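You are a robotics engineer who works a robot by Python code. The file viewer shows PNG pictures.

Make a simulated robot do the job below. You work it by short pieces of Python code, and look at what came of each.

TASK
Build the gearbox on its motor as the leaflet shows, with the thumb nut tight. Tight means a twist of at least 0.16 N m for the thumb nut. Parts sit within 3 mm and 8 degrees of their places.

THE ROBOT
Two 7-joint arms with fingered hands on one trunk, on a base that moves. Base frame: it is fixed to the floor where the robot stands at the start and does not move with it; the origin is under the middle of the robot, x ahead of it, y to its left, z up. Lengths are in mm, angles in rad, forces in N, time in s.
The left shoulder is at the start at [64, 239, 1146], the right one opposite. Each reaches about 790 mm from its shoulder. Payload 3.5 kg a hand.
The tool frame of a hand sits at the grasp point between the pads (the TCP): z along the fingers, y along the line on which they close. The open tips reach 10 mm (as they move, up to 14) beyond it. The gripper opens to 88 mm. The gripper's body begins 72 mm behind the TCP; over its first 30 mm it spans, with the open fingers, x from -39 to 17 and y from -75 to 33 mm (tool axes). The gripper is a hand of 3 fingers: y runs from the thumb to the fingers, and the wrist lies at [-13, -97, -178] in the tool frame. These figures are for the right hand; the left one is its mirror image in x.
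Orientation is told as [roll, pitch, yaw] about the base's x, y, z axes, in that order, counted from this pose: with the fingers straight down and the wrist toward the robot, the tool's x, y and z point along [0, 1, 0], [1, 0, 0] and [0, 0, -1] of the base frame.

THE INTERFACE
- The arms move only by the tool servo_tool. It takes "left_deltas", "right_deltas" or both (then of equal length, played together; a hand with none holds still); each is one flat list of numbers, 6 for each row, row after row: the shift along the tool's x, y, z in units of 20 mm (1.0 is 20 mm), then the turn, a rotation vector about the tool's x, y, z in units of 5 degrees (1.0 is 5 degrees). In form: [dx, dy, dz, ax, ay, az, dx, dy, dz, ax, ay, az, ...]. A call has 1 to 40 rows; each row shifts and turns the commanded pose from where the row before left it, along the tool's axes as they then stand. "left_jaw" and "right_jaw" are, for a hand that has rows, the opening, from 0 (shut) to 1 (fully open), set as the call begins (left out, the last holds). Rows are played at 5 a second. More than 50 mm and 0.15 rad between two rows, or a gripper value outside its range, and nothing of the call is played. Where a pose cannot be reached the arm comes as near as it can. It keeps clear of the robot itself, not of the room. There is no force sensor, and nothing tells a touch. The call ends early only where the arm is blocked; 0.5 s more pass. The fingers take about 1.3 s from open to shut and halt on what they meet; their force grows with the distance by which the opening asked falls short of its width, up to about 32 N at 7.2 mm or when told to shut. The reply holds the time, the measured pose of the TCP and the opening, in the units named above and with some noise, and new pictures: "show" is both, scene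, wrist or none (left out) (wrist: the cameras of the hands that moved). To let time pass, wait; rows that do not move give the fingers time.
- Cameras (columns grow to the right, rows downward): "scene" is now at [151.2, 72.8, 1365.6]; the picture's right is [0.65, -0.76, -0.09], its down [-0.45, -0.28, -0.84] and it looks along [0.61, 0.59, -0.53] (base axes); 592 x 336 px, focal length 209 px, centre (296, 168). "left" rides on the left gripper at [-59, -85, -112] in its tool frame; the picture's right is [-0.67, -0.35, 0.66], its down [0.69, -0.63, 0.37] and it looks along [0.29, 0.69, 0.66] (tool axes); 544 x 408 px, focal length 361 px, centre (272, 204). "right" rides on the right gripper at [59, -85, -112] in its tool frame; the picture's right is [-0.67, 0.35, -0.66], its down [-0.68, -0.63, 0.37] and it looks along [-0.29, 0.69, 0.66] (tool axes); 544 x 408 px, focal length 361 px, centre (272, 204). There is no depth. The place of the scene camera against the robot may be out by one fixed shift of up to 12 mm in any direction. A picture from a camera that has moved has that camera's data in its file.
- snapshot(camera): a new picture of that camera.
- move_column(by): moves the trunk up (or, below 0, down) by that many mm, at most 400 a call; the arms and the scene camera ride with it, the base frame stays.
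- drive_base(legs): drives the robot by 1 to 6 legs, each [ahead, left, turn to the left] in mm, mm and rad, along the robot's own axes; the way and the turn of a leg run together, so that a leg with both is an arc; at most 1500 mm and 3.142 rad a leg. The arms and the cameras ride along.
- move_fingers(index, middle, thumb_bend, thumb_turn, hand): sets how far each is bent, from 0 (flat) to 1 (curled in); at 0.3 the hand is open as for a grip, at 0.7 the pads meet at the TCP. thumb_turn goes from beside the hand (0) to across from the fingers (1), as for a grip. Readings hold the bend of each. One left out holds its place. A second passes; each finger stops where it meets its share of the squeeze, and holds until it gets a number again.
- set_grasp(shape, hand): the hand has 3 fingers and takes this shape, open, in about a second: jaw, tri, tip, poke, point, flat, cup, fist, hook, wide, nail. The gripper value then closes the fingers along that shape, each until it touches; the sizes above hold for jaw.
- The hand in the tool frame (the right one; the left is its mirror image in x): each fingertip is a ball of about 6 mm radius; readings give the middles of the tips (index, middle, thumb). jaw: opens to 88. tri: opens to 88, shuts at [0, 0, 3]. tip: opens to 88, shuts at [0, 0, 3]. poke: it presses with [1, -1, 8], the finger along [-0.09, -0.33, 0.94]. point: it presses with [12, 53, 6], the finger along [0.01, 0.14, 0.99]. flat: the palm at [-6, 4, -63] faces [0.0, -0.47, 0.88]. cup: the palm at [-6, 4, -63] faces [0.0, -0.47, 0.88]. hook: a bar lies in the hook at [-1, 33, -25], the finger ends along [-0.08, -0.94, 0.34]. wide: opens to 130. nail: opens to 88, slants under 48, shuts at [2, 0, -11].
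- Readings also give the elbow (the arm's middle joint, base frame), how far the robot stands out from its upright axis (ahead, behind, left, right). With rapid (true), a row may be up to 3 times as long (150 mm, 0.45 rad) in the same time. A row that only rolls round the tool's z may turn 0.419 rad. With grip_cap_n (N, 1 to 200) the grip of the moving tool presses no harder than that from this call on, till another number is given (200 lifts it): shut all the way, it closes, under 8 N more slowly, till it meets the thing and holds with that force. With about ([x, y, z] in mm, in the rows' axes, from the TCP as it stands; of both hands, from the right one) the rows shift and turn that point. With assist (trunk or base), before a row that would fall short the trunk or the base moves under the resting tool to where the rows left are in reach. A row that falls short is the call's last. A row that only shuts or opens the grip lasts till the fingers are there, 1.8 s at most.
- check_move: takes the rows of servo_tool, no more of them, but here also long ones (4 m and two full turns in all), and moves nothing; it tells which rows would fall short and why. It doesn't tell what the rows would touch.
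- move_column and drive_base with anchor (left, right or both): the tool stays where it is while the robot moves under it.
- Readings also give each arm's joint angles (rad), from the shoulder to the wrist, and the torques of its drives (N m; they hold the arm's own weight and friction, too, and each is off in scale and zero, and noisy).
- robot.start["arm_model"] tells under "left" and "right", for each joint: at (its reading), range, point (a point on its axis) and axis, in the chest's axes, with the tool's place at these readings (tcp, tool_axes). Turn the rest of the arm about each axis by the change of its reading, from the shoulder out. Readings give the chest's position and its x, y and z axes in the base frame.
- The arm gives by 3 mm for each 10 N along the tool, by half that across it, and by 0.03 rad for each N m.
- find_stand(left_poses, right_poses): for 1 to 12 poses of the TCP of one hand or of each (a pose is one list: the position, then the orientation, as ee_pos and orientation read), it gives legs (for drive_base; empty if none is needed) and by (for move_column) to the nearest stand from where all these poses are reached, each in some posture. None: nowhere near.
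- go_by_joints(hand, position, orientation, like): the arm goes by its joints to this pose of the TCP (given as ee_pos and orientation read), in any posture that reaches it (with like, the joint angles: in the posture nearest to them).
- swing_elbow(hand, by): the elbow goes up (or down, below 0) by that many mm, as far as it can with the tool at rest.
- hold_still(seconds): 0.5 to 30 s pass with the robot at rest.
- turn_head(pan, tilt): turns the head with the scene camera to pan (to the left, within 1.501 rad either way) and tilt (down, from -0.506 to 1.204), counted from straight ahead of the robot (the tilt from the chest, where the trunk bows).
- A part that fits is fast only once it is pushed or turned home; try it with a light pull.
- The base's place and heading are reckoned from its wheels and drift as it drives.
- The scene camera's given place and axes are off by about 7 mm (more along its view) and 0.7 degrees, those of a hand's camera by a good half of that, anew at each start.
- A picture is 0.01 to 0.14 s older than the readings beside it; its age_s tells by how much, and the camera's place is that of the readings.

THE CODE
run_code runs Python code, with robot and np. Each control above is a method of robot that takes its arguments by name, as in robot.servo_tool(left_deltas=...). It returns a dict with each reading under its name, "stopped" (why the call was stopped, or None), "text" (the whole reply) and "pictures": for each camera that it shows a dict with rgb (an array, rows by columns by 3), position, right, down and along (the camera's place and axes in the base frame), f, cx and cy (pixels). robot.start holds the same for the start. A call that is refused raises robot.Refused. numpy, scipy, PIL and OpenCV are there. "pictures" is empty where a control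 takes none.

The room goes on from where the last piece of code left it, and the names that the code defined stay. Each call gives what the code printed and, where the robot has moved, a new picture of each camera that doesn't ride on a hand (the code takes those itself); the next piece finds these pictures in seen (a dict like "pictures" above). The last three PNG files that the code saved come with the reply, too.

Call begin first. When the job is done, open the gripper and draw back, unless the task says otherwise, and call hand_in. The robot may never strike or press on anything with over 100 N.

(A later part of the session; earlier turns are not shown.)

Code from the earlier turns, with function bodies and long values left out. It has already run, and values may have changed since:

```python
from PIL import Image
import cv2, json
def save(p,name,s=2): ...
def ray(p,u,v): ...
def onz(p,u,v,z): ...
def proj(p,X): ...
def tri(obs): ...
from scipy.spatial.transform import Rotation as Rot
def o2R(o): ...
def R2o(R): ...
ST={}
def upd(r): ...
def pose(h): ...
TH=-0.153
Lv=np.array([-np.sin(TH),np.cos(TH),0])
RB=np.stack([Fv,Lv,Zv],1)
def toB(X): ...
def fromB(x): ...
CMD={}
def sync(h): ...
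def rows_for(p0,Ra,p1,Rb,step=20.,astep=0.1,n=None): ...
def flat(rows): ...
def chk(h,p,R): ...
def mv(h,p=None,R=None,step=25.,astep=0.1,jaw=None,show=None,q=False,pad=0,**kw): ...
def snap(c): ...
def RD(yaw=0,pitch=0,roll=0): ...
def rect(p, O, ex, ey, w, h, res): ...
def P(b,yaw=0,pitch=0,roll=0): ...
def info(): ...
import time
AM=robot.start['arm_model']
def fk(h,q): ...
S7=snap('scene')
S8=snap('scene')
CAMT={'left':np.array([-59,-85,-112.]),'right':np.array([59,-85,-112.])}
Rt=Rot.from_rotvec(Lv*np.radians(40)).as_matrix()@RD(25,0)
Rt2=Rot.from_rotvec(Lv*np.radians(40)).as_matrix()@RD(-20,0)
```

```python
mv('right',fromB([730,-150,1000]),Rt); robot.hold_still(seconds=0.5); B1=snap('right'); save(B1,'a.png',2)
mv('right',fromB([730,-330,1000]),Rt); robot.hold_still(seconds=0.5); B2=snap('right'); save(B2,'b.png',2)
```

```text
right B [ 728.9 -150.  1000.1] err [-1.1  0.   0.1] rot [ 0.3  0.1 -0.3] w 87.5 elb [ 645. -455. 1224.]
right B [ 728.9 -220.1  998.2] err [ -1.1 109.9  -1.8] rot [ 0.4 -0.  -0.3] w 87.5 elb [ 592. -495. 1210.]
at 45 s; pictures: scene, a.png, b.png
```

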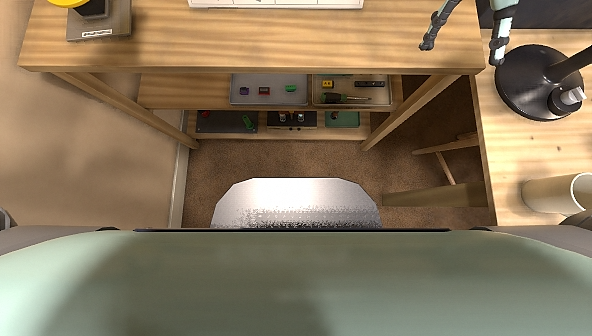

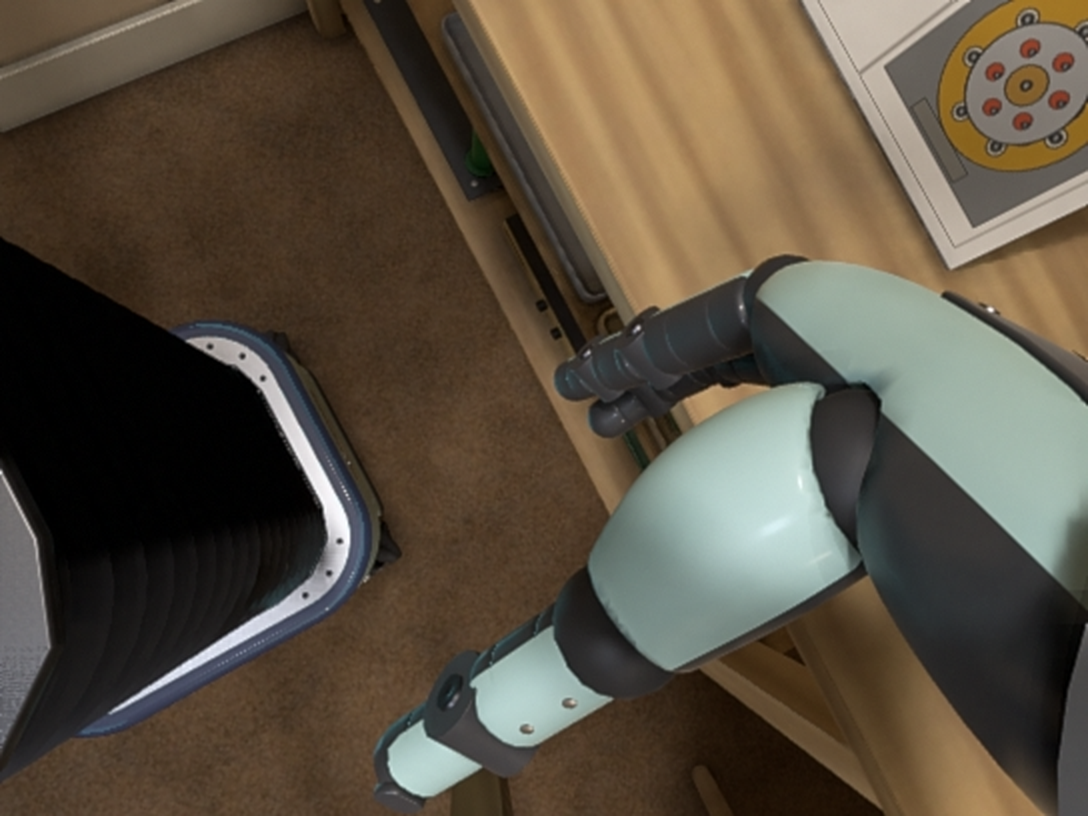

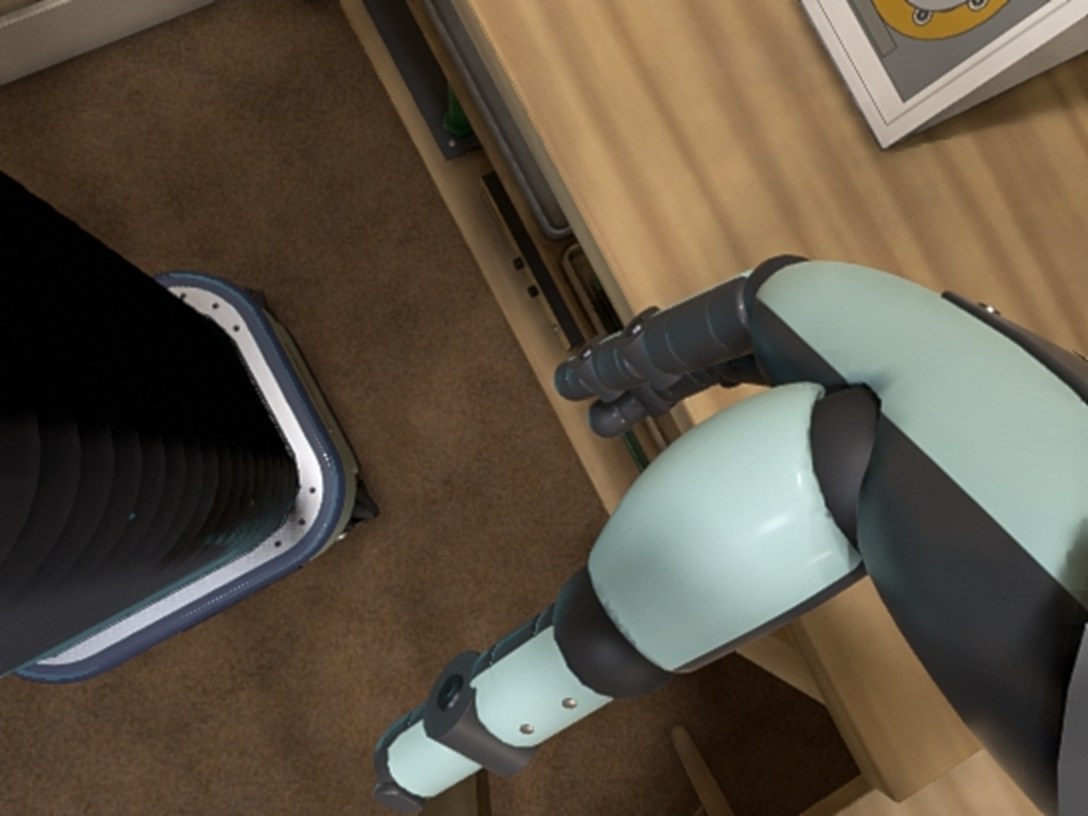

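```python
for n,(a5,a6) in dict(s1=((340,541),(313,490)),s2=((305,595),(278,543)),s3=((263,378),(236,328)),wheelR=((401,553),(379,513)),wheelL=((284,334),(262,292))).items():
    X,e=tri([(B1,a5[0]/2,a5[1]/2),(B2,a6[0]/2,a6[1]/2)]); print(n,toB(X).round(0),e)
print(toB(onz(B1,401/2,553/2,30)),toB(onz(B1,284/2,334/2,30)),toB(onz(B1,350/2,450/2,150)),toB(onz(B1,230/2,680/2,250)),toB(onz(B1,520/2,330/2,180)))
def mv(h,p=None,R=None,step=25.,astep=0.1,jaw=None,show=None,q=False,pad=0,tol=8,**kw):
    p0,Ra=CMD[h]
    p=p0 if p is None else np.array(p,float); R=Ra if R is None else R
    rows=rows_for(p0,Ra,p,R,step,astep)+[[0]*6]*pad
    while rows:
        a={h+'_deltas':flat(rows[:40])}; rows=rows[40:]
        if jaw is not None: a[h+'_jaw']=jaw
        if show and not rows: a['show']=show
        r=upd(robot.servo_tool(**a,**kw))
        if r['stopped'] or 'short' in r['text']: break
    CMD[h]=(p,R)
    pm,Rm=pose(h); rv=np.degrees(toB(Rot.from_matrix(Rm@R.T).as_rotvec()))
    bad=r['stopped'] or 'short' in r['text'] or np.linalg.norm(pm-p)>tol
    if not q or bad: print(h,'B',toB(pm).round(1),'err',toB(pm-p).round(1),'rot',rv.round(1),'w',ST[h+'_gripper_width'],'elb',toB(ST[h+'_elbow']).round(0))
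    if bad:
        sync(h); print('!!',[l for l in r['text'].split('\n') if not l.startswith(('left_','right_','chest','head','trunk','robot x','stands'))])
        raise RuntimeError('move fell short')
    return r
sync('right')
mv('right',fromB([760,-200,1090]),RD(0,0))
info()
```

```text
s1 [ 563. -125.  236.] [array([-0. ,  0.1]), array([ 0. , -0.1])]
s2 [ 499. -162.  239.] [array([0. , 0.1]), array([-0., -0.])]
s3 [569.  97. 235.] [array([-0.1,  0.1]), array([ 0.1, -0.1])]
wheelR [ 594. -182.   -1.] [array([-0.2,  0.2]), array([ 0.2, -0.2])]
wheelL [595. 187.  62.] [array([0., 0.]), array([-0.1, -0. ])]
[ 597.723 -181.046   30.   ] [591.196 196.564  30.   ] [613.067 -21.032 150.   ] [ 385.854 -208.13   250.   ] [891.05   17.656 180.   ]
right B [ 759.7 -200.8 1092.2] err [-0.3 -0.8  2.2] rot [ 0.2 -0.2 -0.2] w 87.5 elb [ 573. -490. 1250.]
base [380.   1.] hd 0.3 chest [ 403.    2. 1118.] x [ 0.984  0.005 -0.178] trunk [-195.0, 260.0] out [557.0, 264.0, 585.0, 554.0]
  left [ 869.2  329.9 1076.8] ori [-0.1  0.1 -0.3] elb [ 577.  517. 1137.] q [0.981, 1.482, -0.271, 2.033, 1.937, -1.85, 1.333]
  right [ 759.7 -200.8 1092.2] ori [ 0.2 -0.2 -0.2] elb [ 573. -490. 1250.] q [1.979, 1.625, -1.178, 2.508, -2.121, 1.745, -2.286]
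at 47 s; pictures: scene
```

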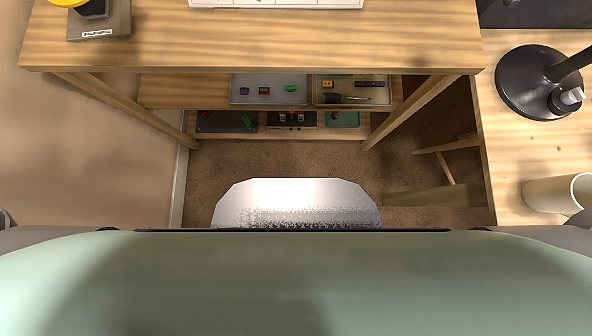

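```python
from scipy.optimize import least_squares
def chest_model(bf,bl,hd,c):
    cs=[-200,-100,-30,0,100,200]
    fo=np.interp(c,cs,[110,56,25,14,-15,-30]); z=np.interp(c,cs,[918,1038,1116,1148,1252,1355]); pit=np.interp(c,cs,[.48,.289,.182,.144,.04,-.02])
    Rz=Rot.from_euler('z',hd,degrees=True).as_matrix()
    return np.array([bf,bl,0])+Rz@np.array([fo,0,z]), Rz@Rot.from_euler('y',pit).as_matrix()
def ik(h,Cc,CA,pB,RBt,q0,elb=None,w=0.02):
    rg=np.array(AM[h]['range'])
    def f(q):
        p,R,pts=fk(h,q); e=[Cc+CA@p-pB,200*Rot.from_matrix((CA@R)@RBt.T).as_rotvec()]
        if elb is not None: e.append(w*(Cc+CA@pts[3]-elb))
        else: e.append(0.5*(q-q0))
        return np.concatenate(e)
    s=least_squares(f,np.clip(q0,rg[:,0]+.03,rg[:,1]-.03),bounds=(rg[:,0]+.02,rg[:,1]-.02))
    p,R,pts=fk(h,s.x)
    return s.x,np.linalg.norm(f(s.x)[:6]),Cc+CA@pts[3]
q0=np.array(ST['left_joint angles'])
def RBo(yaw,pitch=0,roll=0): return o2R(np.radians([roll,pitch,yaw]))
for stand in [(595,100,-15),(595,150,-15),(575,150,-30)]:
  print(stand)
  for c,pB,yaws in [(-100,(1373,565,850),(0,20)),(-100,(1373,345,850),(0,)),(-50,(1147,335,850),(0,)),(0,(982,479,925),(-60,-30,0,30,60)),(100,(982,479,925),(-60,-30,0,30,60))]:
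    Cc,CA=chest_model(*stand,c)
    for y in yaws:
        out=[]
        for elb in ([800,450,800],[800,800,1100],[800,450,1500]):
            q,e,el=ik('left',Cc,CA,np.array(pB),RBo(y),q0,np.array(elb))
            out.append(f"{el.round(0)} e{e:.0f}")
        print('  ',c,pB,y,*out)
```

```text
(595, 100, -15)
   -100 (1373, 565, 850) 0 [1016.  460.  988.] e0 [1004.  485. 1041.] e1 [1012.  471. 1072.] e1
   -100 (1373, 565, 850) 20 [1012.  457.  961.] e0 [ 994.  496. 1045.] e0 [1016.  456. 1108.] e0
   -100 (1373, 345, 850) 0 [1019.  405.  909.] e0 [1013.  472. 1052.] e0 [1025.  406. 1160.] e0
   -50 (1147, 335, 850) 0 [852. 433. 838.] e0 [ 880.  575. 1073.] e0 [ 920.  522. 1216.] e0
   0 (982, 479, 925) -60 [ 664.  600. 1155.] e0 [ 664.  600. 1155.] e0 [ 716.  586. 1276.] e0
   0 (982, 479, 925) -30 [ 642.  593. 1204.] e0 [ 641.  593. 1204.] e0 [ 816.  485. 1371.] e0
   0 (982, 479, 925) 0 [ 639.  591. 1212.] e0 [ 639.  591. 1213.] e0 [ 787.  498. 1373.] e0
   0 (982, 479, 925) 30 [ 814.  481. 1374.] e11 [ 814.  481. 1374.] e11 [ 814.  481. 1374.] e11
   0 (982, 479, 925) 60 [ 837.  476. 1366.] e3 [ 825.  503. 1352.] e4 [ 839.  470. 1368.] e2
   100 (982, 479, 925) -60 [735. 424. 971.] e0 [ 674.  622. 1184.] e0 [ 751.  613. 1310.] e0
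   100 (982, 479, 925) -30 [ 751.  604. 1337.] e0 [ 751.  604. 1337.] e0 [ 868.  509. 1386.] e0
   100 (982, 479, 925) 0 [ 761.  602. 1337.] e0 [ 761.  602. 1337.] e0 [ 849.  529. 1386.] e0
   100 (982, 479, 925) 30 [659. 366. 952.] e0 [ 689.  623. 1195.] e0 [ 810.  587. 1337.] e0
   100 (982, 479, 925) 60 [675. 393. 957.] e0 [ 737.  610. 1168.] e0 [ 830.  585. 1304.] e0
(595, 150, -15)
   -100 (1373, 565, 850) 0 [1015.  493.  944.] e0 [ 991.  550. 1048.] e0 [1009.  513. 1114.] e0
   -100 (1373, 565, 850) 20 [1015.  482.  929.] e0 [ 991.  549. 1050.] e0 [1012.  501. 1130.] e0
   -100 (1373, 345, 850) 0 [1026.  411.  896.] e0 [1027.  500. 1054.] e0 [1034.  428. 1165.] e0
   -50 (1147, 335, 850) 0 [866. 435. 825.] e0 [ 918.  600. 1067.] e0 [ 957.  524. 1235.] e0
   0 (982, 479, 925) -60 [ 672.  651. 1142.] e0 [ 672.  651. 1144.] e0 [ 738.  626. 1295.] e0
   0 (982, 479, 925) -30 [ 740.  603. 1329.] e0 [ 740.  603. 1329.] e0 [ 810.  534. 1374.] e0
   0 (982, 479, 925) 0 [ 813.  532. 1374.] e15 [ 813.  532. 1374.] e15 [ 813.  532. 1374.] e15
   0 (982, 479, 925) 30 [ 838.  520. 1369.] e27 [ 838.  520. 1369.] e27 [ 838.  520. 1369.] e27
   0 (982, 479, 925) 60 [ 812.  634. 1238.] e4 [ 812.  634. 1238.] e4 [ 812.  634. 1238.] e4
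   100 (982, 479, 925) -60 [731. 440. 961.] e0 [ 685.  669. 1175.] e0 [ 784.  650. 1327.] e0
   100 (982, 479, 925) -30 [712. 389. 951.] e0 [ 667.  673. 1193.] e0 [ 780.  647. 1338.] e0
   100 (982, 479, 925) 0 [671. 377. 949.] e0 [ 682.  673. 1194.] e0 [ 805.  639. 1336.] e0
   100 (982, 479, 925) 30 [651. 400. 951.] e0 [ 724.  664. 1172.] e0 [ 864.  608. 1336.] e0
   100 (982, 479, 925) 60 [679. 424. 953.] e0 [ 773.  643. 1146.] e0 [ 790.  647. 1177.] e1
(575, 150, -30)
   -100 (1373, 565, 850) 0 [1017.  480.  949.] e0 [ 994.  521. 1044.] e0 [1013.  490. 1106.] e0
   -100 (1373, 565, 850) 20 [1015.  474.  932.] e0 [ 991.  524. 1047.] e0 [1013.  484. 1123.] e0
   -100 (1373, 345, 850) 0 [1030.  417.  892.] e0 [1022.  491. 1053.] e0 [1032.  442. 1155.] e0
   -50 (1147, 335, 850) 0 [ 917.  562. 1165.] e0 [ 917.  562. 1165.] e0 [ 956.  415. 1291.] e0
   0 (982, 479, 925) -60 [ 743.  588. 1292.] e11 [ 743.  588. 1292.] e11 [ 743.  587. 1292.] e11
   0 (982, 479, 925) -30 [ 818.  512. 1373.] e3 [ 812.  516. 1371.] e3 [ 824.  508. 1374.] e2
   0 (982, 479, 925) 0 [ 803.  523. 1367.] e17 [ 803.  524. 1367.] e17 [ 804.  523. 1368.] e17
   0 (982, 479, 925) 30 [ 846.  491. 1378.] e39 [ 845.  492. 1378.] e39 [ 846.  491. 1378.] e39
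   0 (982, 479, 925) 60 [ 887.  461. 1374.] e31 [ 886.  461. 1374.] e31 [ 887.  461. 1374.] e31
   100 (982, 479, 925) -60 [ 786.  620. 1337.] e0 [ 786.  620. 1337.] e0 [ 902.  538. 1385.] e0
   100 (982, 479, 925) -30 [ 769.  622. 1342.] e0 [ 769.  622. 1342.] e0 [ 899.  538. 1390.] e0
   100 (982, 479, 925) 0 [ 795.  617. 1345.] e0 [ 795.  617. 1345.] e0 [ 890.  552. 1384.] e0
   100 (982, 479, 925) 30 [ 849.  600. 1338.] e0 [ 848.  600. 1338.] e0 [ 885.  570. 1360.] e0
   100 (982, 479, 925) 60 [675. 404. 957.] e0 [ 864.  593. 1337.] e20 [ 865.  593. 1337.] e20
at 47 s; pictures: none, as the robot has not moved
```

```python
def base(): 
    b=ST['robot x, y, heading']; return np.r_[toB(b[:2]+[0])[:2],b[2]-TH]
def drive(f,l,hd=0,**kw):
    b=base(); d=np.array([f,l])-b[:2]; c,s=np.cos(b[2]),np.sin(b[2])
    dh=np.radians(hd)-b[2]
    r=upd(robot.drive_base(legs=[[float(c*d[0]+s*d[1]),float(-s*d[0]+c*d[1]),float(dh) if abs(dh)>0.01 else 0.]],**kw)); sync('left');sync('right')
    print('base',base().round(3),[l for l in r['text'].split('\n') if not l.startswith(('left_','right_','chest','head','trunk','robot x','stands'))])
    return r
def col(to,anchor='both'):
    cur=-225-ST['trunk travel left (down, up)'][0]
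    r=upd(robot.move_column(by=float(to-cur),anchor=anchor)) if anchor else upd(robot.move_column(by=float(to-cur)))
    sync('left');sync('right'); return r
drive(470,40)
upd(robot.turn_head(pan=0.7,tilt=0.55))
mv('left',fromB([960,530,1030]),RD(0,0)); robot.hold_still(seconds=0.5)
a=snap('left'); save(a,'a.png',2.5); info()
```

```text
base [467.326  40.9     0.003] ['t: 49.0']
left B [ 961.5  532.2 1031.2] err [1.5 2.2 1.2] rot [-0.3  0.1 -0.2] w 87.9 elb [ 598.  574. 1094.]
base [467.  41.] hd 0.2 chest [ 493.   40. 1116.] x [ 0.984  0.006 -0.181] trunk [-197.0, 258.0] out [560.0, 254.0, 597.0, 553.0]
  left [ 961.5  532.2 1031.2] ori [-0.3  0.1 -0.2] elb [ 598.  574. 1094.] q [0.382, 1.475, 0.23, 1.705, 1.881, -1.63, 0.698]
  right [ 850.  -162.3 1092.4] ori [ 0.1 -0.1 -0.1] elb [ 667. -445. 1247.] q [1.99, 1.621, -1.175, 2.501, -2.114, 1.758, -2.299]
at 53 s; pictures: scene, a.png
```

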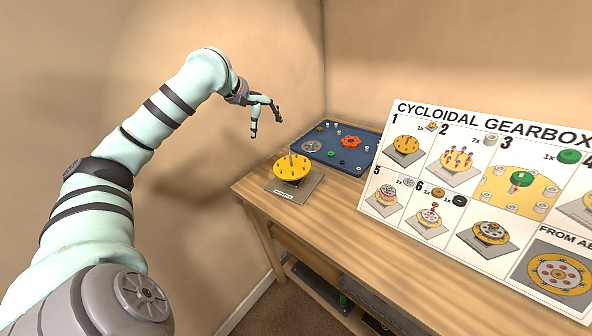

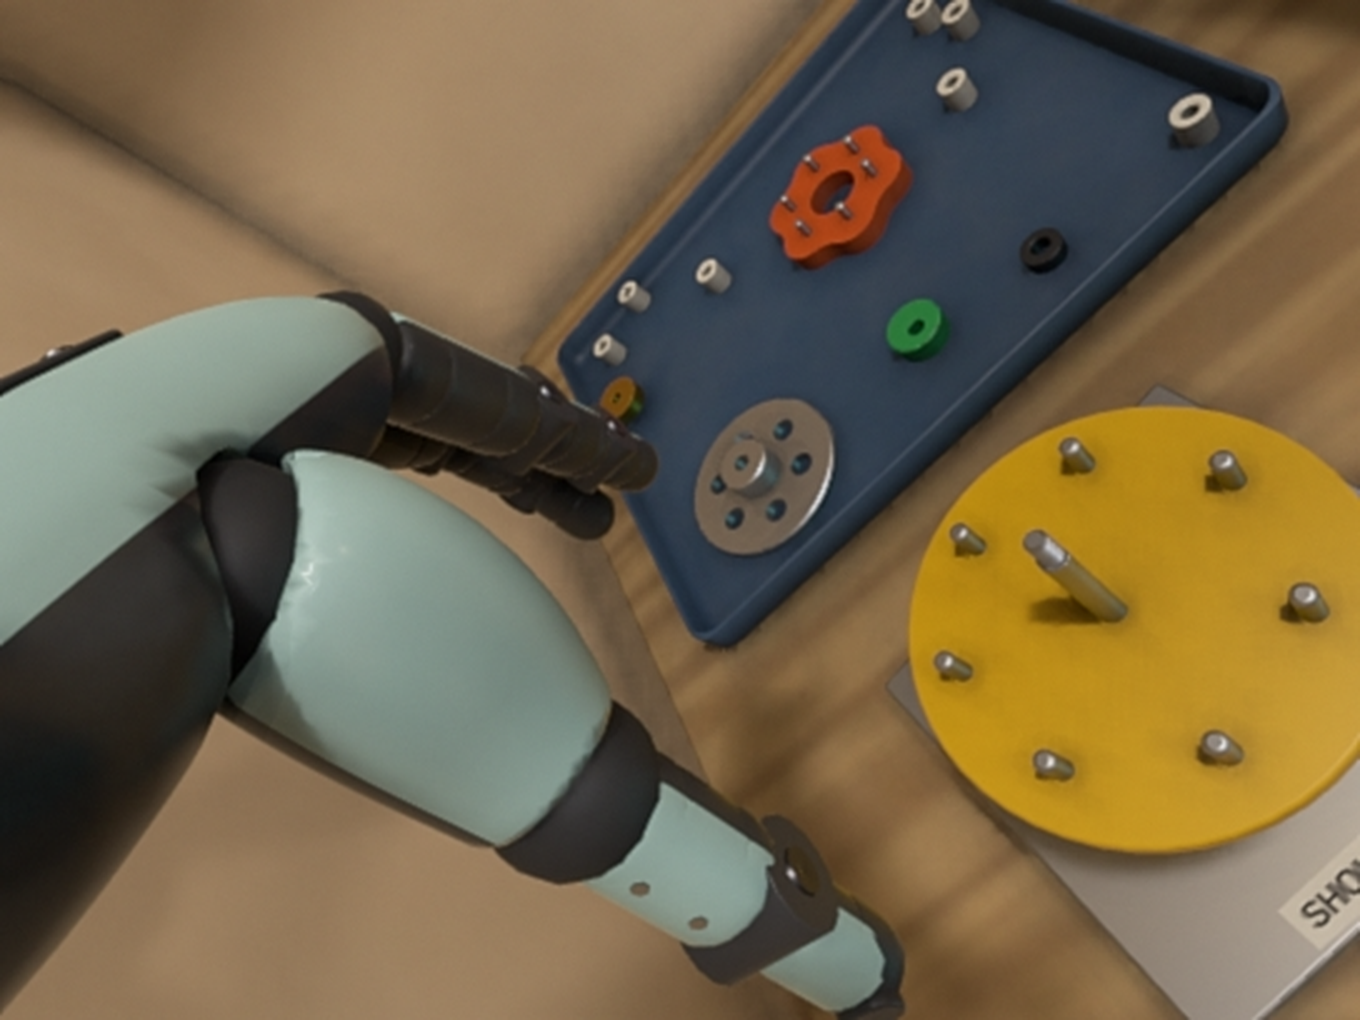

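```python
ps=[];rs=[]
for i in range(6):
    r=robot.snapshot(camera='left'); p=r['pictures']['left']; ps.append(p)
    print(p['position'],p['along'].round(5).tolist(),p['right'].tolist(),p['age_s'],r['taken'] if i==0 else '')
print(r['text'])
for i in range(4):
    r=upd(robot.hold_still(seconds=0.5)); print(r['t'],r['left_ee_pos'],r['left_orientation'],r['left_joint angles'],r['left_joint torques'])
st=np.array([p['rgb'] for p in ps],float); print(st.std(0).mean(), st.mean((1,2,3)))
for p in ps[1:]: print(cv2.phaseCorrelate(ps[0]['rgb'][150:350,360:540,0].astype(np.float32),p['rgb'][150:350,360:540,0].astype(np.float32))[0])
pm,Rm=pose('left'); print((p['position']-pm)@Rm, p['right']@Rm,p['down']@Rm,p['along']@Rm)
```

```text
[ 937.3  334.8 1142.9] [0.7298, 0.1735, -0.6613] [-0.4494, -0.6072, -0.6552] 0.03 
[ 937.3  334.8 1142.9] [0.7298, 0.1735, -0.6613] [-0.4494, -0.6072, -0.6552] 0.03 
[ 937.3  334.8 1142.9] [0.7298, 0.1735, -0.6613] [-0.4494, -0.6072, -0.6552] 0.03 
[ 937.3  334.8 1142.9] [0.7298, 0.1735, -0.6613] [-0.4494, -0.6072, -0.6552] 0.03 
[ 937.3  334.8 1142.9] [0.7298, 0.1735, -0.6613] [-0.4494, -0.6072, -0.6552] 0.03 
[ 937.3  334.8 1142.9] [0.7298, 0.1735, -0.6613] [-0.4494, -0.6072, -0.6552] 0.03 
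taken
53.4 [1030.9, 379.1, 1031.7] [-0.001, 0.001, -0.157] [0.38, 1.477, 0.234, 1.709, 1.88, -1.63, 0.702] [7.99, 17.09, 4.9, 0.42, 0.0, 0.24, 0.13]
53.9 [1031.0, 379.1, 1031.7] [-0.001, 0.001, -0.157] [0.38, 1.477, 0.232, 1.709, 1.88, -1.63, 0.702] [7.82, 16.42, 4.94, 0.16, -0.03, 0.26, 0.14]
54.4 [1031.0, 379.1, 1031.7] [-0.001, 0.001, -0.157] [0.38, 1.477, 0.232, 1.709, 1.88, -1.63, 0.702] [7.86, 16.54, 4.73, 0.48, 0.03, 0.25, 0.13]
54.9 [1031.0, 379.1, 1031.7] [-0.001, 0.001, -0.157] [0.38, 1.477, 0.232, 1.709, 1.88, -1.63, 0.702] [8.01, 16.68, 4.76, 0.4, -0.03, 0.28, 0.12]
4.461453302528446 [100.486  97.535  93.292 107.261  95.822  97.64 ]
(0.015963329600168663, 0.014723084282536547)
(-0.00019929643356420002, 0.0007519501053252498)
(-0.021538232112931155, 0.015719884122745498)
(0.00801740574772225, 0.011751213554646256)
(-0.0005464554999292659, 0.005019126203009705)
[ -58.517  -85.732 -111.056] [-0.669 -0.348  0.656] [ 0.686 -0.63   0.365] [0.286 0.694 0.66 ]
at 55 s; pictures: scene
```

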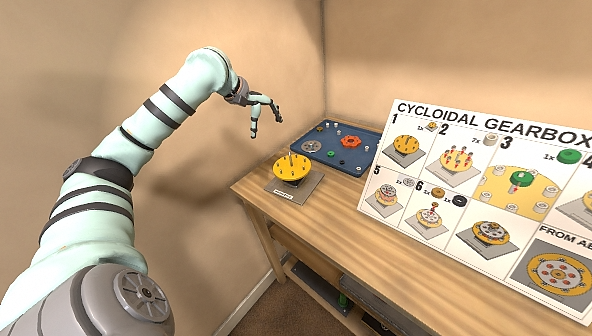

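```python
def cap(c,n=3,wait=0.5):
    if wait: upd(robot.hold_still(seconds=wait))
    ps=[snap(c) for i in range(n)]
    p=dict(ps[-1]); st=np.array([q['rgb'] for q in ps],np.float32)
    p['rgb']=st.mean(0).round().clip(0,255).astype(np.uint8); p['imf']=st.mean(0)
    if c!='scene': p['tp'],p['tR']=pose(c); p['q']=ST[c+'_joint angles']
    p['cam']=c; p['base']=base()
    return p
def montage(ims,name,cols=3,s=1):
    ims=[cv2.resize(i,None,fx=s,fy=s,interpolation=cv2.INTER_CUBIC) if s!=1 else i for i in ims]
    H=max(i.shape[0] for i in ims);W=max(i.shape[1] for i in ims)
    rows=(len(ims)+cols-1)//cols; M=np.zeros((H*rows,W*min(cols,len(ims)),3),np.uint8)
    for k,i in enumerate(ims): M[(k//cols)*H:(k//cols)*H+i.shape[0],(k%cols)*W:(k%cols)*W+i.shape[1]]=i
    Image.fromarray(M).save(name)
upd(robot.set_grasp(shape='tip',hand='left'))
r=mv('left',jaw=0.2,pad=5); print(ST['left_fingertips'],ST['left_bend'])
CAL=[cap('left')]
MC=np.array([982,479,905.])
def look(h,tgtB,u,v,dist,R):
    # tool position so that target appears at pixel u,v at distance dist
    sx=-1 if h=='left' else 1
    ax=np.array([[-.669,.348*sx,-.656*sx],[-.686*sx,-.63,.365],[-.286*sx,.694,.66]])
    d=ax[2]+ax[0]*(u-272)/361+ax[1]*(v-204)/361; d/=np.linalg.norm(d)
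    return fromB(tgtB)-R@(CAMT[h]+d*dist)
plan=[(400,150,250,0,0,0),(400,130,230,-30,0,0),(420,200,230,-60,0,0),(390,130,260,30,0,0),(400,130,240,0,-20,0),(400,250,260,0,15,0),(300,110,280,-20,0,15),(400,130,250,-20,0,-15)]
for u,v,d,y,pi,ro in plan:
    R=RD(y,pi,ro); print(toB(look('left',MC,u,v,d,R)).round(0))
```

```text
left B [ 960.1  530.5 1031.5] err [0.1 0.5 1.5] rot [-0.1  0.1 -0.2] w 17.0 elb [ 599.  574. 1092.]
[[-0.1, 13.8, 3.0], [7.0, -3.0, -40.3], [-0.2, -15.4, 3.0]] [0.62, 0.93, 0.62, 1.0]
[912. 551. 989.]
[966. 579. 967.]
[1015.  537.  990.]
[868. 502. 987.]
[892. 558. 946.]
[ 979.  505. 1027.]
[860. 553. 969.]
[943. 597. 959.]
at 60 s; pictures: scene
```

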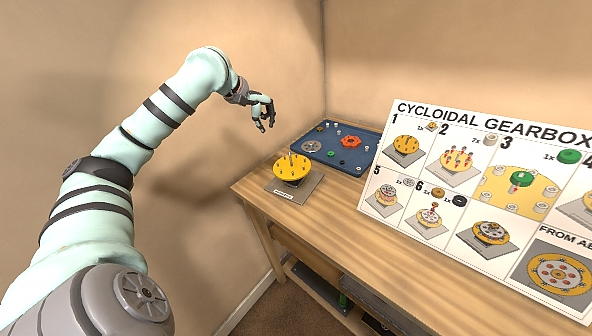

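```python
def wristB(h,p,R): return toB(p+R@np.array([13 if h=='left' else -13,-97,-178.]))
plan=[((930,540,1000),0,0,0),((960,545,1000),-25,0,0),((1000,510,1010),-50,0,0),((900,490,1000),30,0,0),((900,440,1010),60,0,0),((900,540,980),0,-20,0),((985,510,1030),0,18,0),((900,520,1000),-20,0,15),((930,570,1000),-10,0,-15),((880,520,1010),0,0,0)]
for b_,y,pi,ro in plan: print(wristB('left',fromB(b_),RD(y,pi,ro)).round(0),end=' ')
print()
for b_,y,pi,ro in plan:
    assert wristB('left',fromB(b_),RD(y,pi,ro))[1]<600
    mv('left',fromB(b_),RD(y,pi,ro),step=15,astep=0.08)
    CAL.append(cap('left'))
    if toB(ST['left_elbow'])[1]>600: print('elbow!');break
montage([p['rgb'] for p in CAL],'a.png',cols=4,s=0.7)
```

```text
[ 833.  553. 1178.] [ 878.  598. 1178.] [ 948.  593. 1188.] [ 809.  453. 1178.] [ 840.  362. 1188.] [ 748.  553. 1114.] [ 948.  523. 1229.] [ 797.  522. 1175.] [ 845.  645. 1169.] [ 783.  533. 1188.] 
left B [ 930.1  540.2 1001. ] err [0.1 0.2 1. ] rot [-0.  -0.1 -0.2] w 17.0 elb [ 566.  577. 1066.]
left B [ 960.4  544.2 1002.2] err [ 0.4 -0.8  2.2] rot [ 0.2  0.1 -0.2] w 17.0 elb [ 615.  567. 1063.]
left B [ 998.6  510.7 1011.4] err [-1.4  0.7  1.4] rot [ 0.3  0.1 -0. ] w 17.0 elb [ 688.  541. 1070.]
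left B [ 900.   489.9 1001.3] err [-0.  -0.1  1.3] rot [ 0.1 -0.1 -0.2] w 17.0 elb [ 556.  580. 1125.]
left B [ 901.3  439.4 1009.9] err [ 1.3 -0.6 -0.1] rot [ 0.2 -0.1 -0.3] w 17.0 elb [ 613.  491. 1314.]
left B [899.5 541.  980. ] err [-0.5  1.   0. ] rot [-0.2 -0.1 -0.2] w 17.0 elb [492. 551. 980.]
left B [ 984.7  510.  1031.1] err [-0.3  0.   1.1] rot [-0.2  0.2  0.1] w 17.0 elb [ 675.  551. 1133.]
left B [ 900.5  521.4 1000.9] err [0.5 1.4 0.9] rot [-0.3 -0.1 -0.1] w 17.0 elb [ 533.  583. 1073.]
Traceback (most recent call last):
  File "code24", line 7, in <module>
    assert wristB('left',fromB(b_),RD(y,pi,ro))[1]<600
           ^^^^^^^^^^^^^^^^^^^^^^^^^^^^^^^^^^^^^^^^^^^
AssertionError
at 81 s; pictures: scene
```

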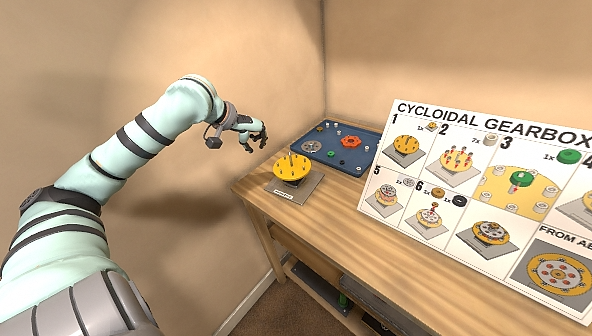

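```python
for b_,y,pi,ro in [((900,520,1000),10,0,-15),((880,520,1010),0,0,0)]:
    assert wristB('left',fromB(b_),RD(y,pi,ro))[1]<600
    mv('left',fromB(b_),RD(y,pi,ro),step=15,astep=0.08)
    CAL.append(cap('left'))
montage([p['rgb'] for p in CAL],'a.png',cols=4,s=0.7)
for p in CAL: print((p['position']-p['tp'])@p['tR'], p['right']@p['tR'],p['along']@p['tR'])
info()
```

```text
left B [899.  520.7 999.3] err [-1.   0.7 -0.7] rot [ 0.1 -0.2 -0.1] w 17.0 elb [ 521.  581. 1076.]
left B [ 879.7  519.8 1010.9] err [-0.3 -0.2  0.9] rot [-0.1  0.2 -0.1] w 17.0 elb [ 519.  583. 1089.]
[ -58.751  -85.291 -111.756] [-0.671 -0.348  0.654] [0.285 0.694 0.662]
[ -57.636  -85.435 -112.072] [-0.672 -0.346  0.654] [0.285 0.695 0.66 ]
[ -57.667  -85.999 -110.172] [-0.669 -0.35   0.655] [0.286 0.693 0.662]
[ -57.966  -84.768 -111.128] [-0.67  -0.35   0.655] [0.283 0.696 0.661]
[ -58.015  -85.014 -111.043] [-0.67  -0.349  0.656] [0.284 0.696 0.66 ]
[ -58.271  -84.774 -111.615] [-0.67  -0.349  0.656] [0.285 0.695 0.661]
[ -58.71   -85.081 -110.383] [-0.669 -0.349  0.656] [0.284 0.696 0.66 ]
[ -59.144  -83.816 -112.067] [-0.67  -0.347  0.656] [0.285 0.695 0.659]
[ -59.218  -85.175 -111.706] [-0.668 -0.351  0.656] [0.284 0.694 0.661]
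[ -59.425  -83.23  -111.778] [-0.671 -0.348  0.654] [0.285 0.694 0.661]
[ -57.331  -84.506 -111.519] [-0.67  -0.349  0.655] [0.286 0.693 0.662]
base [467.  41.] hd 0.2 chest [ 494.   41. 1115.] x [ 0.984  0.006 -0.18 ] trunk [-197.0, 258.0] out [452.0, 254.0, 602.0, 553.0]
  left [ 879.7  519.8 1010.9] ori [-0.2  0.2 -0.1] elb [ 519.  583. 1089.] q [-0.218, 1.436, 0.735, 1.991, 1.897, -1.559, 0.742]
  right [ 849.4 -161.  1092.6] ori [ 0.1 -0.1 -0.1] elb [ 667. -452. 1246.] q [1.988, 1.62, -1.176, 2.499, -2.117, 1.758, -2.299]
at 85 s; pictures: scene, a.png
```

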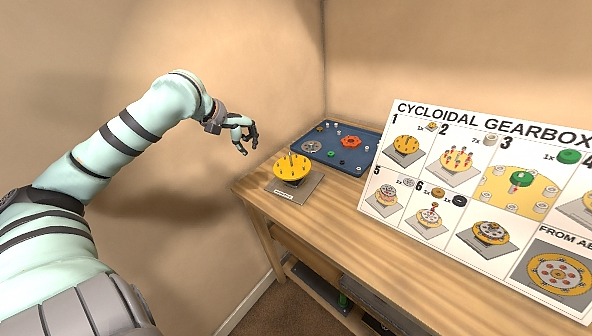

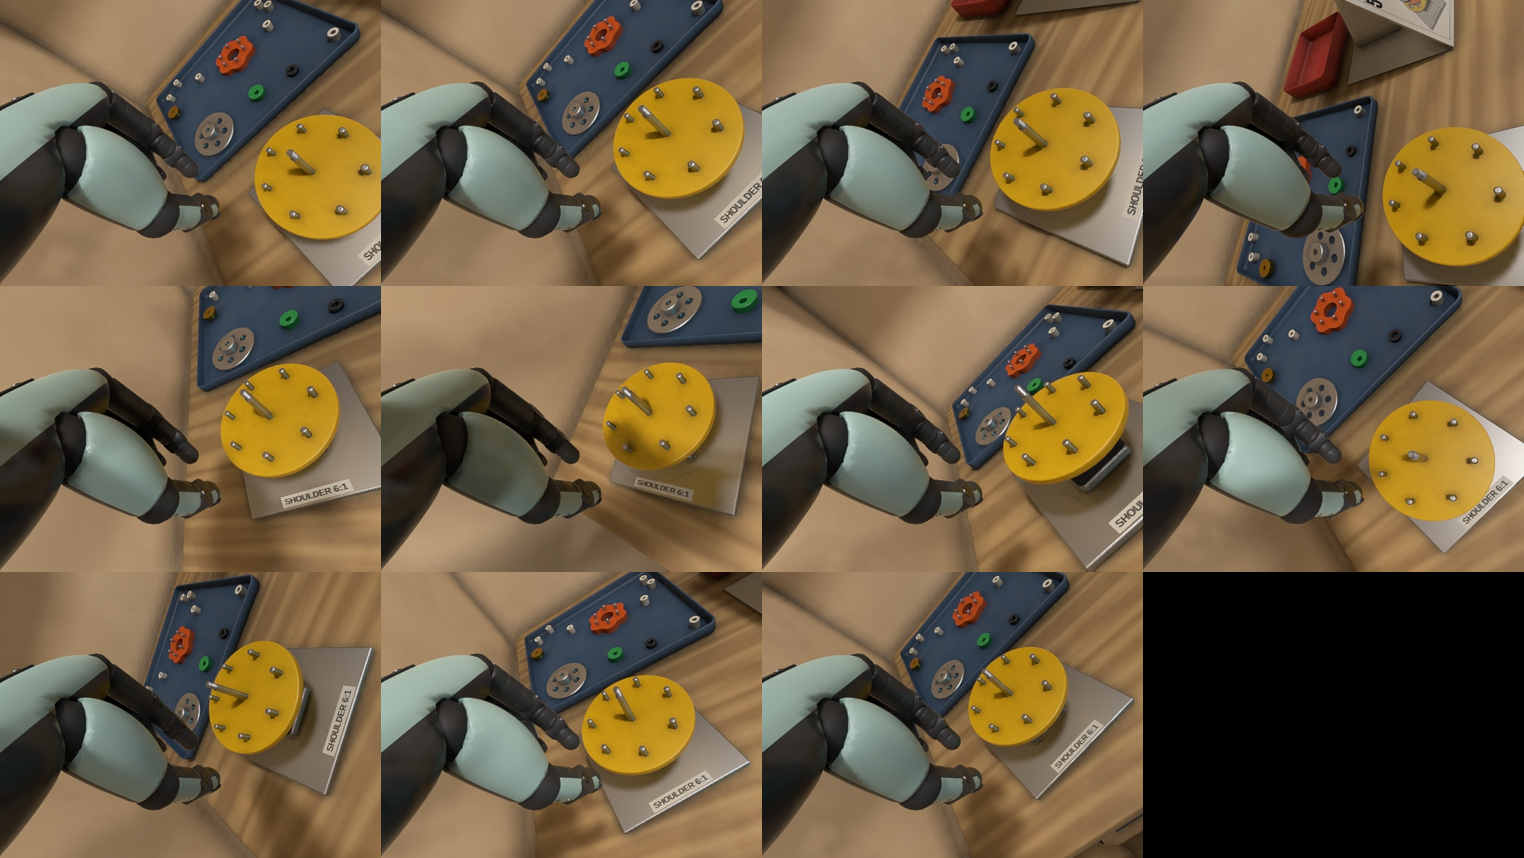

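```python
def crop(p,u,v,w,h=None,s=4):
    h=h or w; im=p['rgb'] if isinstance(p,dict) else p
    M=np.array([[s,0,-(u-w/2)*s+(s-1)/2],[0,s,-(v-h/2)*s+(s-1)/2]],np.float32)
    return cv2.warpAffine(im,M,(int(w*s),int(h*s)),flags=cv2.INTER_CUBIC)
montage([crop(CAL[1],425,195,190,190,4),crop(CAL[6],435,205,190,190,4)],'a.png',cols=2)
```

```text
at 85 s; pictures: a.png
```

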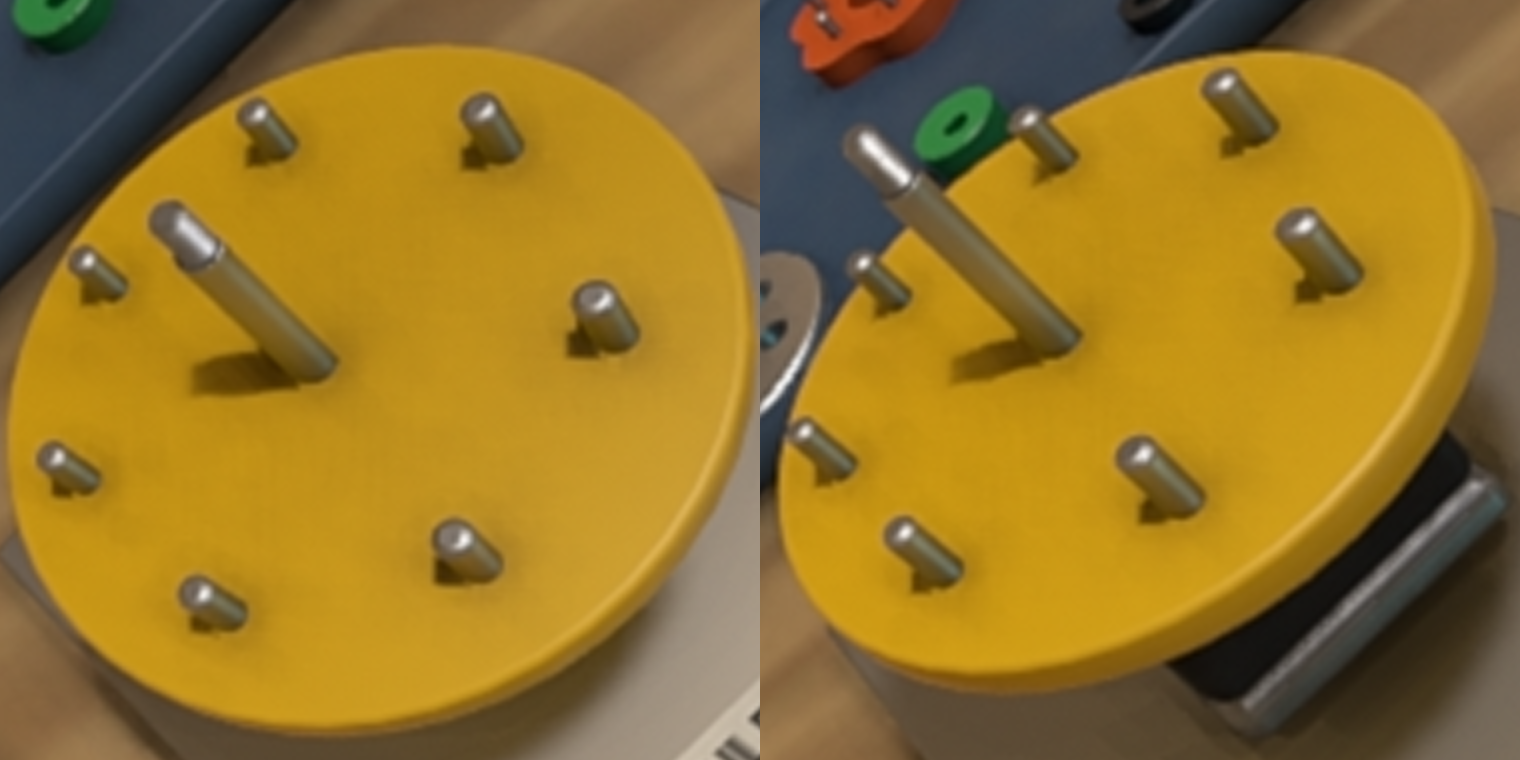

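```python
A1=[(254,112),(482,107),(594,297),(455,535),(197,592),(55,456),(85,261),(169,215),(312,362)]
A6=[(1028,120),(1222,84),(1297,222),(1137,451),(902,530),(804,432),(862,265),(860,140),(1056,339)]
T=[]
for a1,a6 in zip(A1,A6):
    X,e=tri([(CAL[1],330+a1[0]/4+.5,100+a1[1]/4+.5),(CAL[6],340+(a6[0]-760)/4+.5,110+a6[1]/4+.5)]); T.append(toB(X)); print(toB(X).round(1),e)
T=np.array(T); c=T[:7].mean(0); print(c,np.linalg.norm(T[:7,:2]-c[:2],axis=1),np.degrees(np.arctan2(*(T[:7,:2]-c[:2]).T[::-1])))
import pickle
pickle.dump(CAL,open('cal.pkl','wb'))
```

```text
[1026.5  459.4  906.5] [array([ 0.7, -0.7]), array([-0.7,  0.7])]
[994.1 437.5 906.3] [array([ 0.6, -0.5]), array([-0.5,  0.5])]
[956.1 449.8 907.5] [array([ 1. , -0.8]), array([-0.9,  0.8])]
[942.2 486.2 907.3] [array([ 0.7, -0.6]), array([-0.7,  0.6])]
[961.9 520.  907.4] [array([ 0.9, -0.8]), array([-0.9,  0.8])]
[1000.8  525.4  906.7] [array([ 0.5, -0.5]), array([-0.5,  0.4])]
[1028.7  498.7  907. ] [array([ 0.5, -0.5]), array([-0.5,  0.5])]
[986.9 482.4 948.4] [array([ 0.5, -0.5]), array([-0.5,  0.5])]
[986.7 483.2 896.1] [array([ 0.5, -0.5]), array([-0.5,  0.5])]
[987.181 482.427 906.955] [45.531 45.452 45.061 45.098 45.278 45.067 44.57 ] [ -30.358  -81.28  -133.573  175.141  123.945   72.445   21.362]
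at 85 s; pictures: none, as the robot has not moved
```

```python
src='''
import numpy as np, cv2
from scipy.spatial.transform import Rotation as Rot
from scipy.optimize import least_squares
from scipy.ndimage import map_coordinates
def cproj(cam,X):
    C,Rc,f=cam; d=(np.asarray(X)-C)@Rc
    return np.stack([271.5+f*d[...,0]/d[...,2],203.5+f*d[...,1]/d[...,2]],-1)
def cray(cam,u,v):
    C,Rc,f=cam; d=Rc@np.array([(u-271.5)/f,(v-203.5)/f,1]); return C,d/np.linalg.norm(d)
def conz(cam,u,v,z):
    o,d=cray(cam,u,v); return o+d*(z-o[2])/d[2]
def ctri(obs):
    A=np.zeros((3,3));b=np.zeros(3)
    for c,u,v in obs:
        o,d=cray(c,u,v); M=np.eye(3)-np.outer(d,d); A+=M;b+=M@o
    X=np.linalg.solve(A,b); return X,[np.round(cproj(c,X)-[u,v],1) for c,u,v in obs]
def corr(cam,x):
    C,Rc,f=cam
    return C+Rc@x[:3],Rc@Rot.from_rotvec(x[3:6]/200).as_matrix(),f*(1+(x[6]/200 if len(x)>6 else 0))
def frame(a,C,c):
    a=a/np.linalg.norm(a); e=C-c; e=e-a*(e@a); d=np.linalg.norm(e); e/=d; return a,e,np.cross(a,e),d
# curves return (points, outward 3D direction); angle 0 faces the camera
def arc(C,c,a,r,z,a0,a1,n,sg=1):
    a,e1,e2,d=frame(a,C,c); t=np.radians(np.linspace(a0,a1,n))[:,None]
    rad=np.cos(t)*e1+np.sin(t)*e2; tan=-np.sin(t)*e1+np.cos(t)*e2
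    return c+a*z+r*rad, tan, rad*sg
def side(C,c,a,r,z0,z1,n,s):
    a,e1,e2,d=frame(a,C,c); t=s*np.arccos(r/d); rad=np.cos(t)*e1+np.sin(t)*e2
    z=np.linspace(z0,z1,n)[:,None]; return c+a*z+r*rad, np.tile(a,(n,1)), np.tile(rad,(n,1))
def normals(cam,X,T,O):
    u=cproj(cam,X); t=cproj(cam,X+0.01*T)-u; t/=np.linalg.norm(t,axis=1)[:,None]+1e-12
    n=np.stack([t[:,1],-t[:,0]],1); o=cproj(cam,X+0.01*O)-u
    return u,n*np.where((n*o).sum(1)<0,-1,1)[:,None]
def search(F,u,n,w,pol,thr):
    # pol +1: F is higher inside; -1: higher outside; 0: any (F may be colour)
    s=np.arange(-w-1,w+1.01,0.25); P=u[:,None,:]+s[None,:,None]*n[:,None,:]
    if F.ndim==2: V=map_coordinates(F,[P[...,1],P[...,0]],order=1,mode='nearest'); G=V[:,:-6]-V[:,6:]; G=G*pol if pol else abs(G)
    else:
        V=np.stack([map_coordinates(F[...,k],[P[...,1],P[...,0]],order=1,mode='nearest') for k in range(F.shape[2])],-1); G=np.linalg.norm(V[:,:-6]-V[:,6:],axis=-1)
    s=s[3:-3]; k=(G*np.exp(-0.5*(s/(1.5*w))**2)).argmax(1); g=G[np.arange(len(k)),k]
    W=np.clip(G-0.6*g[:,None],0,None)*(abs(s[None]-s[k][:,None])<1.6); off=(W*s).sum(1)/(W.sum(1)+1e-9)
    ok=(g>thr)&(k>0)&(k<len(s)-1)&(u[:,0]>3)&(u[:,0]<540)&(u[:,1]>3)&(u[:,1]<404)
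    return u+off[:,None]*n,ok
def fit(model,x0,feats,ws=(4,2.5,1.5,1.5),prior=None,masks=None,fs=0.35):
    # model(x)-> list over views of (cam,[(curve,featname,pol,thr),...])
    x=np.array(x0,float)
    for w in ws:
        meas=[]
        for vi,(cam,cs) in enumerate(model(x)):
            M=[];N=[];K=[]
            for cu,fn,pol,thr in cs:
                u,n=normals(cam,*cu); m,ok=search(feats[vi][fn],u,n,w,pol,thr)
                if masks is not None and masks[vi] is not None:
                    ok&=~masks[vi][np.clip(u[:,1].round().astype(int),0,407),np.clip(u[:,0].round().astype(int),0,543)]
                M.append(m);N.append(n);K.append(ok)
            meas.append((np.vstack(M),np.vstack(N),np.concatenate(K)))
        def res(x,sep=False):
            out=[]
            for (cam,cs),(m,n,k) in zip(model(x),meas):
                u=cproj(cam,np.vstack([c[0][0] for c in cs])); out.append(((u-m)*n).sum(1)[k])
            if sep: return out
            r=np.concatenate(out); sc=max(fs,w/5); r=np.sign(r)*sc*np.sqrt(np.log1p((r/sc)**2))
            return np.concatenate([r,prior(x)]) if prior else r
        s=least_squares(res,x,max_nfev=12,diff_step=None,x_scale='jac'); x=s.x
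    return x,res(x,True),meas,s
'''
open('vis.py','w').write(src); exec(src)
def rawcam(p): return toB(p['position']),RB.T@np.stack([p['right'],p['down'],p['along']],1),p['f']
def feats(p):
    if 'F' not in p:
        I=p['imf'].astype(np.float32); R,G,B=I[...,0],I[...,1],I[...,2]
        p['F']={'blue':B-0.1*R,'yel':(R+G)/2-1.6*B,'lum':I.mean(2),'rgb':I,'B':B,'grn':G-(R+B)/2,'red':R-(G+B)/2}
    return p['F']
Zu=np.array([0,0,1.])
def motor_curves(C,m,g,pins=range(7),shaft=True,plate=True,a=Zu):
    # m: f,l,z,phase(deg) ; g: Rc,rp,hp,rtop,Rplate,zfar,rs,hs,rt,ht,rtt
    c=np.array(m[:3]); cs=[]
    for k in pins:
        t=np.radians(m[3]+k*360/7); d=g[0]*np.array([np.cos(t),np.sin(t),0]); d[2]=-(d[:2]@a[:2]); pc=c+d
        cs+=[(side(C,pc,a,g[1],3,g[2]-2,6,s),'blue',1,6) for s in(1,-1)]
        cs+=[(arc(C,pc,a,g[1],0,-50,50,5),'blue',1,6),(arc(C,pc,a,g[3],g[2],125,235,5),'blue',1,6)]
    if plate: cs+=[(arc(C,c,a,g[4],g[5],100,260,50),'yel',1,15),(arc(C,c,a,g[4],g[11],-65,65,40),'yel',1,15)]
    if shaft:
        cs+=[(side(C,c,a,g[8],g[7]+2,g[9]-2,5,s),'blue',1,6) for s in(1,-1)]+[(arc(C,c,a,g[10],g[9],125,235,5),'blue',1,6)]
    return cs
g0=np.array([45,2.7,12,2.2,61,-0.5,3.2,42,2.6,53,2.2,-7])
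def model(x):
    return [(cam,motor_curves(cam[0],x[:4],x[4:16])) for cam in [corr(rawcam(p),x[16:23]) for p in CAL]]
def overlay(p,cam,cs,u,v,w,h=None,s=4,meas=None):
    h=h or w; im=crop(p,u,v,w,h,s).copy()
    for cu in cs:
        X=cu[0][0] if isinstance(cu[0],tuple) else cu[0]
        for q in cproj(cam,X): cv2.circle(im,(int(round((q[0]-u+w/2)*s+(s-1)/2)),int(round((q[1]-v+h/2)*s+(s-1)/2))),1,(255,0,255),-1)
    return im
x0=np.r_[987.2,482.4,895.5,21.2,g0,np.zeros(7)]
t0=time.time()
x,rs,meas,s=fit(model,x0,[feats(p) for p in CAL],ws=(5,4,3,2,2),prior=lambda x:np.r_[0.05*(x-x0)[4:16],0.1*x[16:23]])
print(time.time()-t0,x); print([ (len(r),np.median(abs(r)).round(2)) for r in rs])
ims=[]
for i in (1,4,6,7):
    cam,cs=model(x)[i]; u,v=cproj(cam,x[:3]); ims.append(overlay(CAL[i],cam,cs,u,v,190,190,3.5))
montage(ims,'a.png',cols=2)
```

```text
115.55442905426025 [982.431 483.22  892.714  20.442  44.346   1.141  10.873   1.961  60.166  -1.505   3.2    42.225   1.084  46.554   4.411  -4.487  -0.47    4.173
   3.801   0.014   3.39    0.541   0.449]
[(214, np.float64(0.92)), (251, np.float64(1.0)), (249, np.float64(0.91)), (202, np.float64(0.5)), (257, np.float64(0.16)), (257, np.float64(0.3)), (253, np.float64(0.41)), (242, np.float64(0.28)), (253, np.float64(0.24)), (227, np.float64(1.41)), (254, np.float64(0.25))]
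at 85 s; pictures: a.png
```

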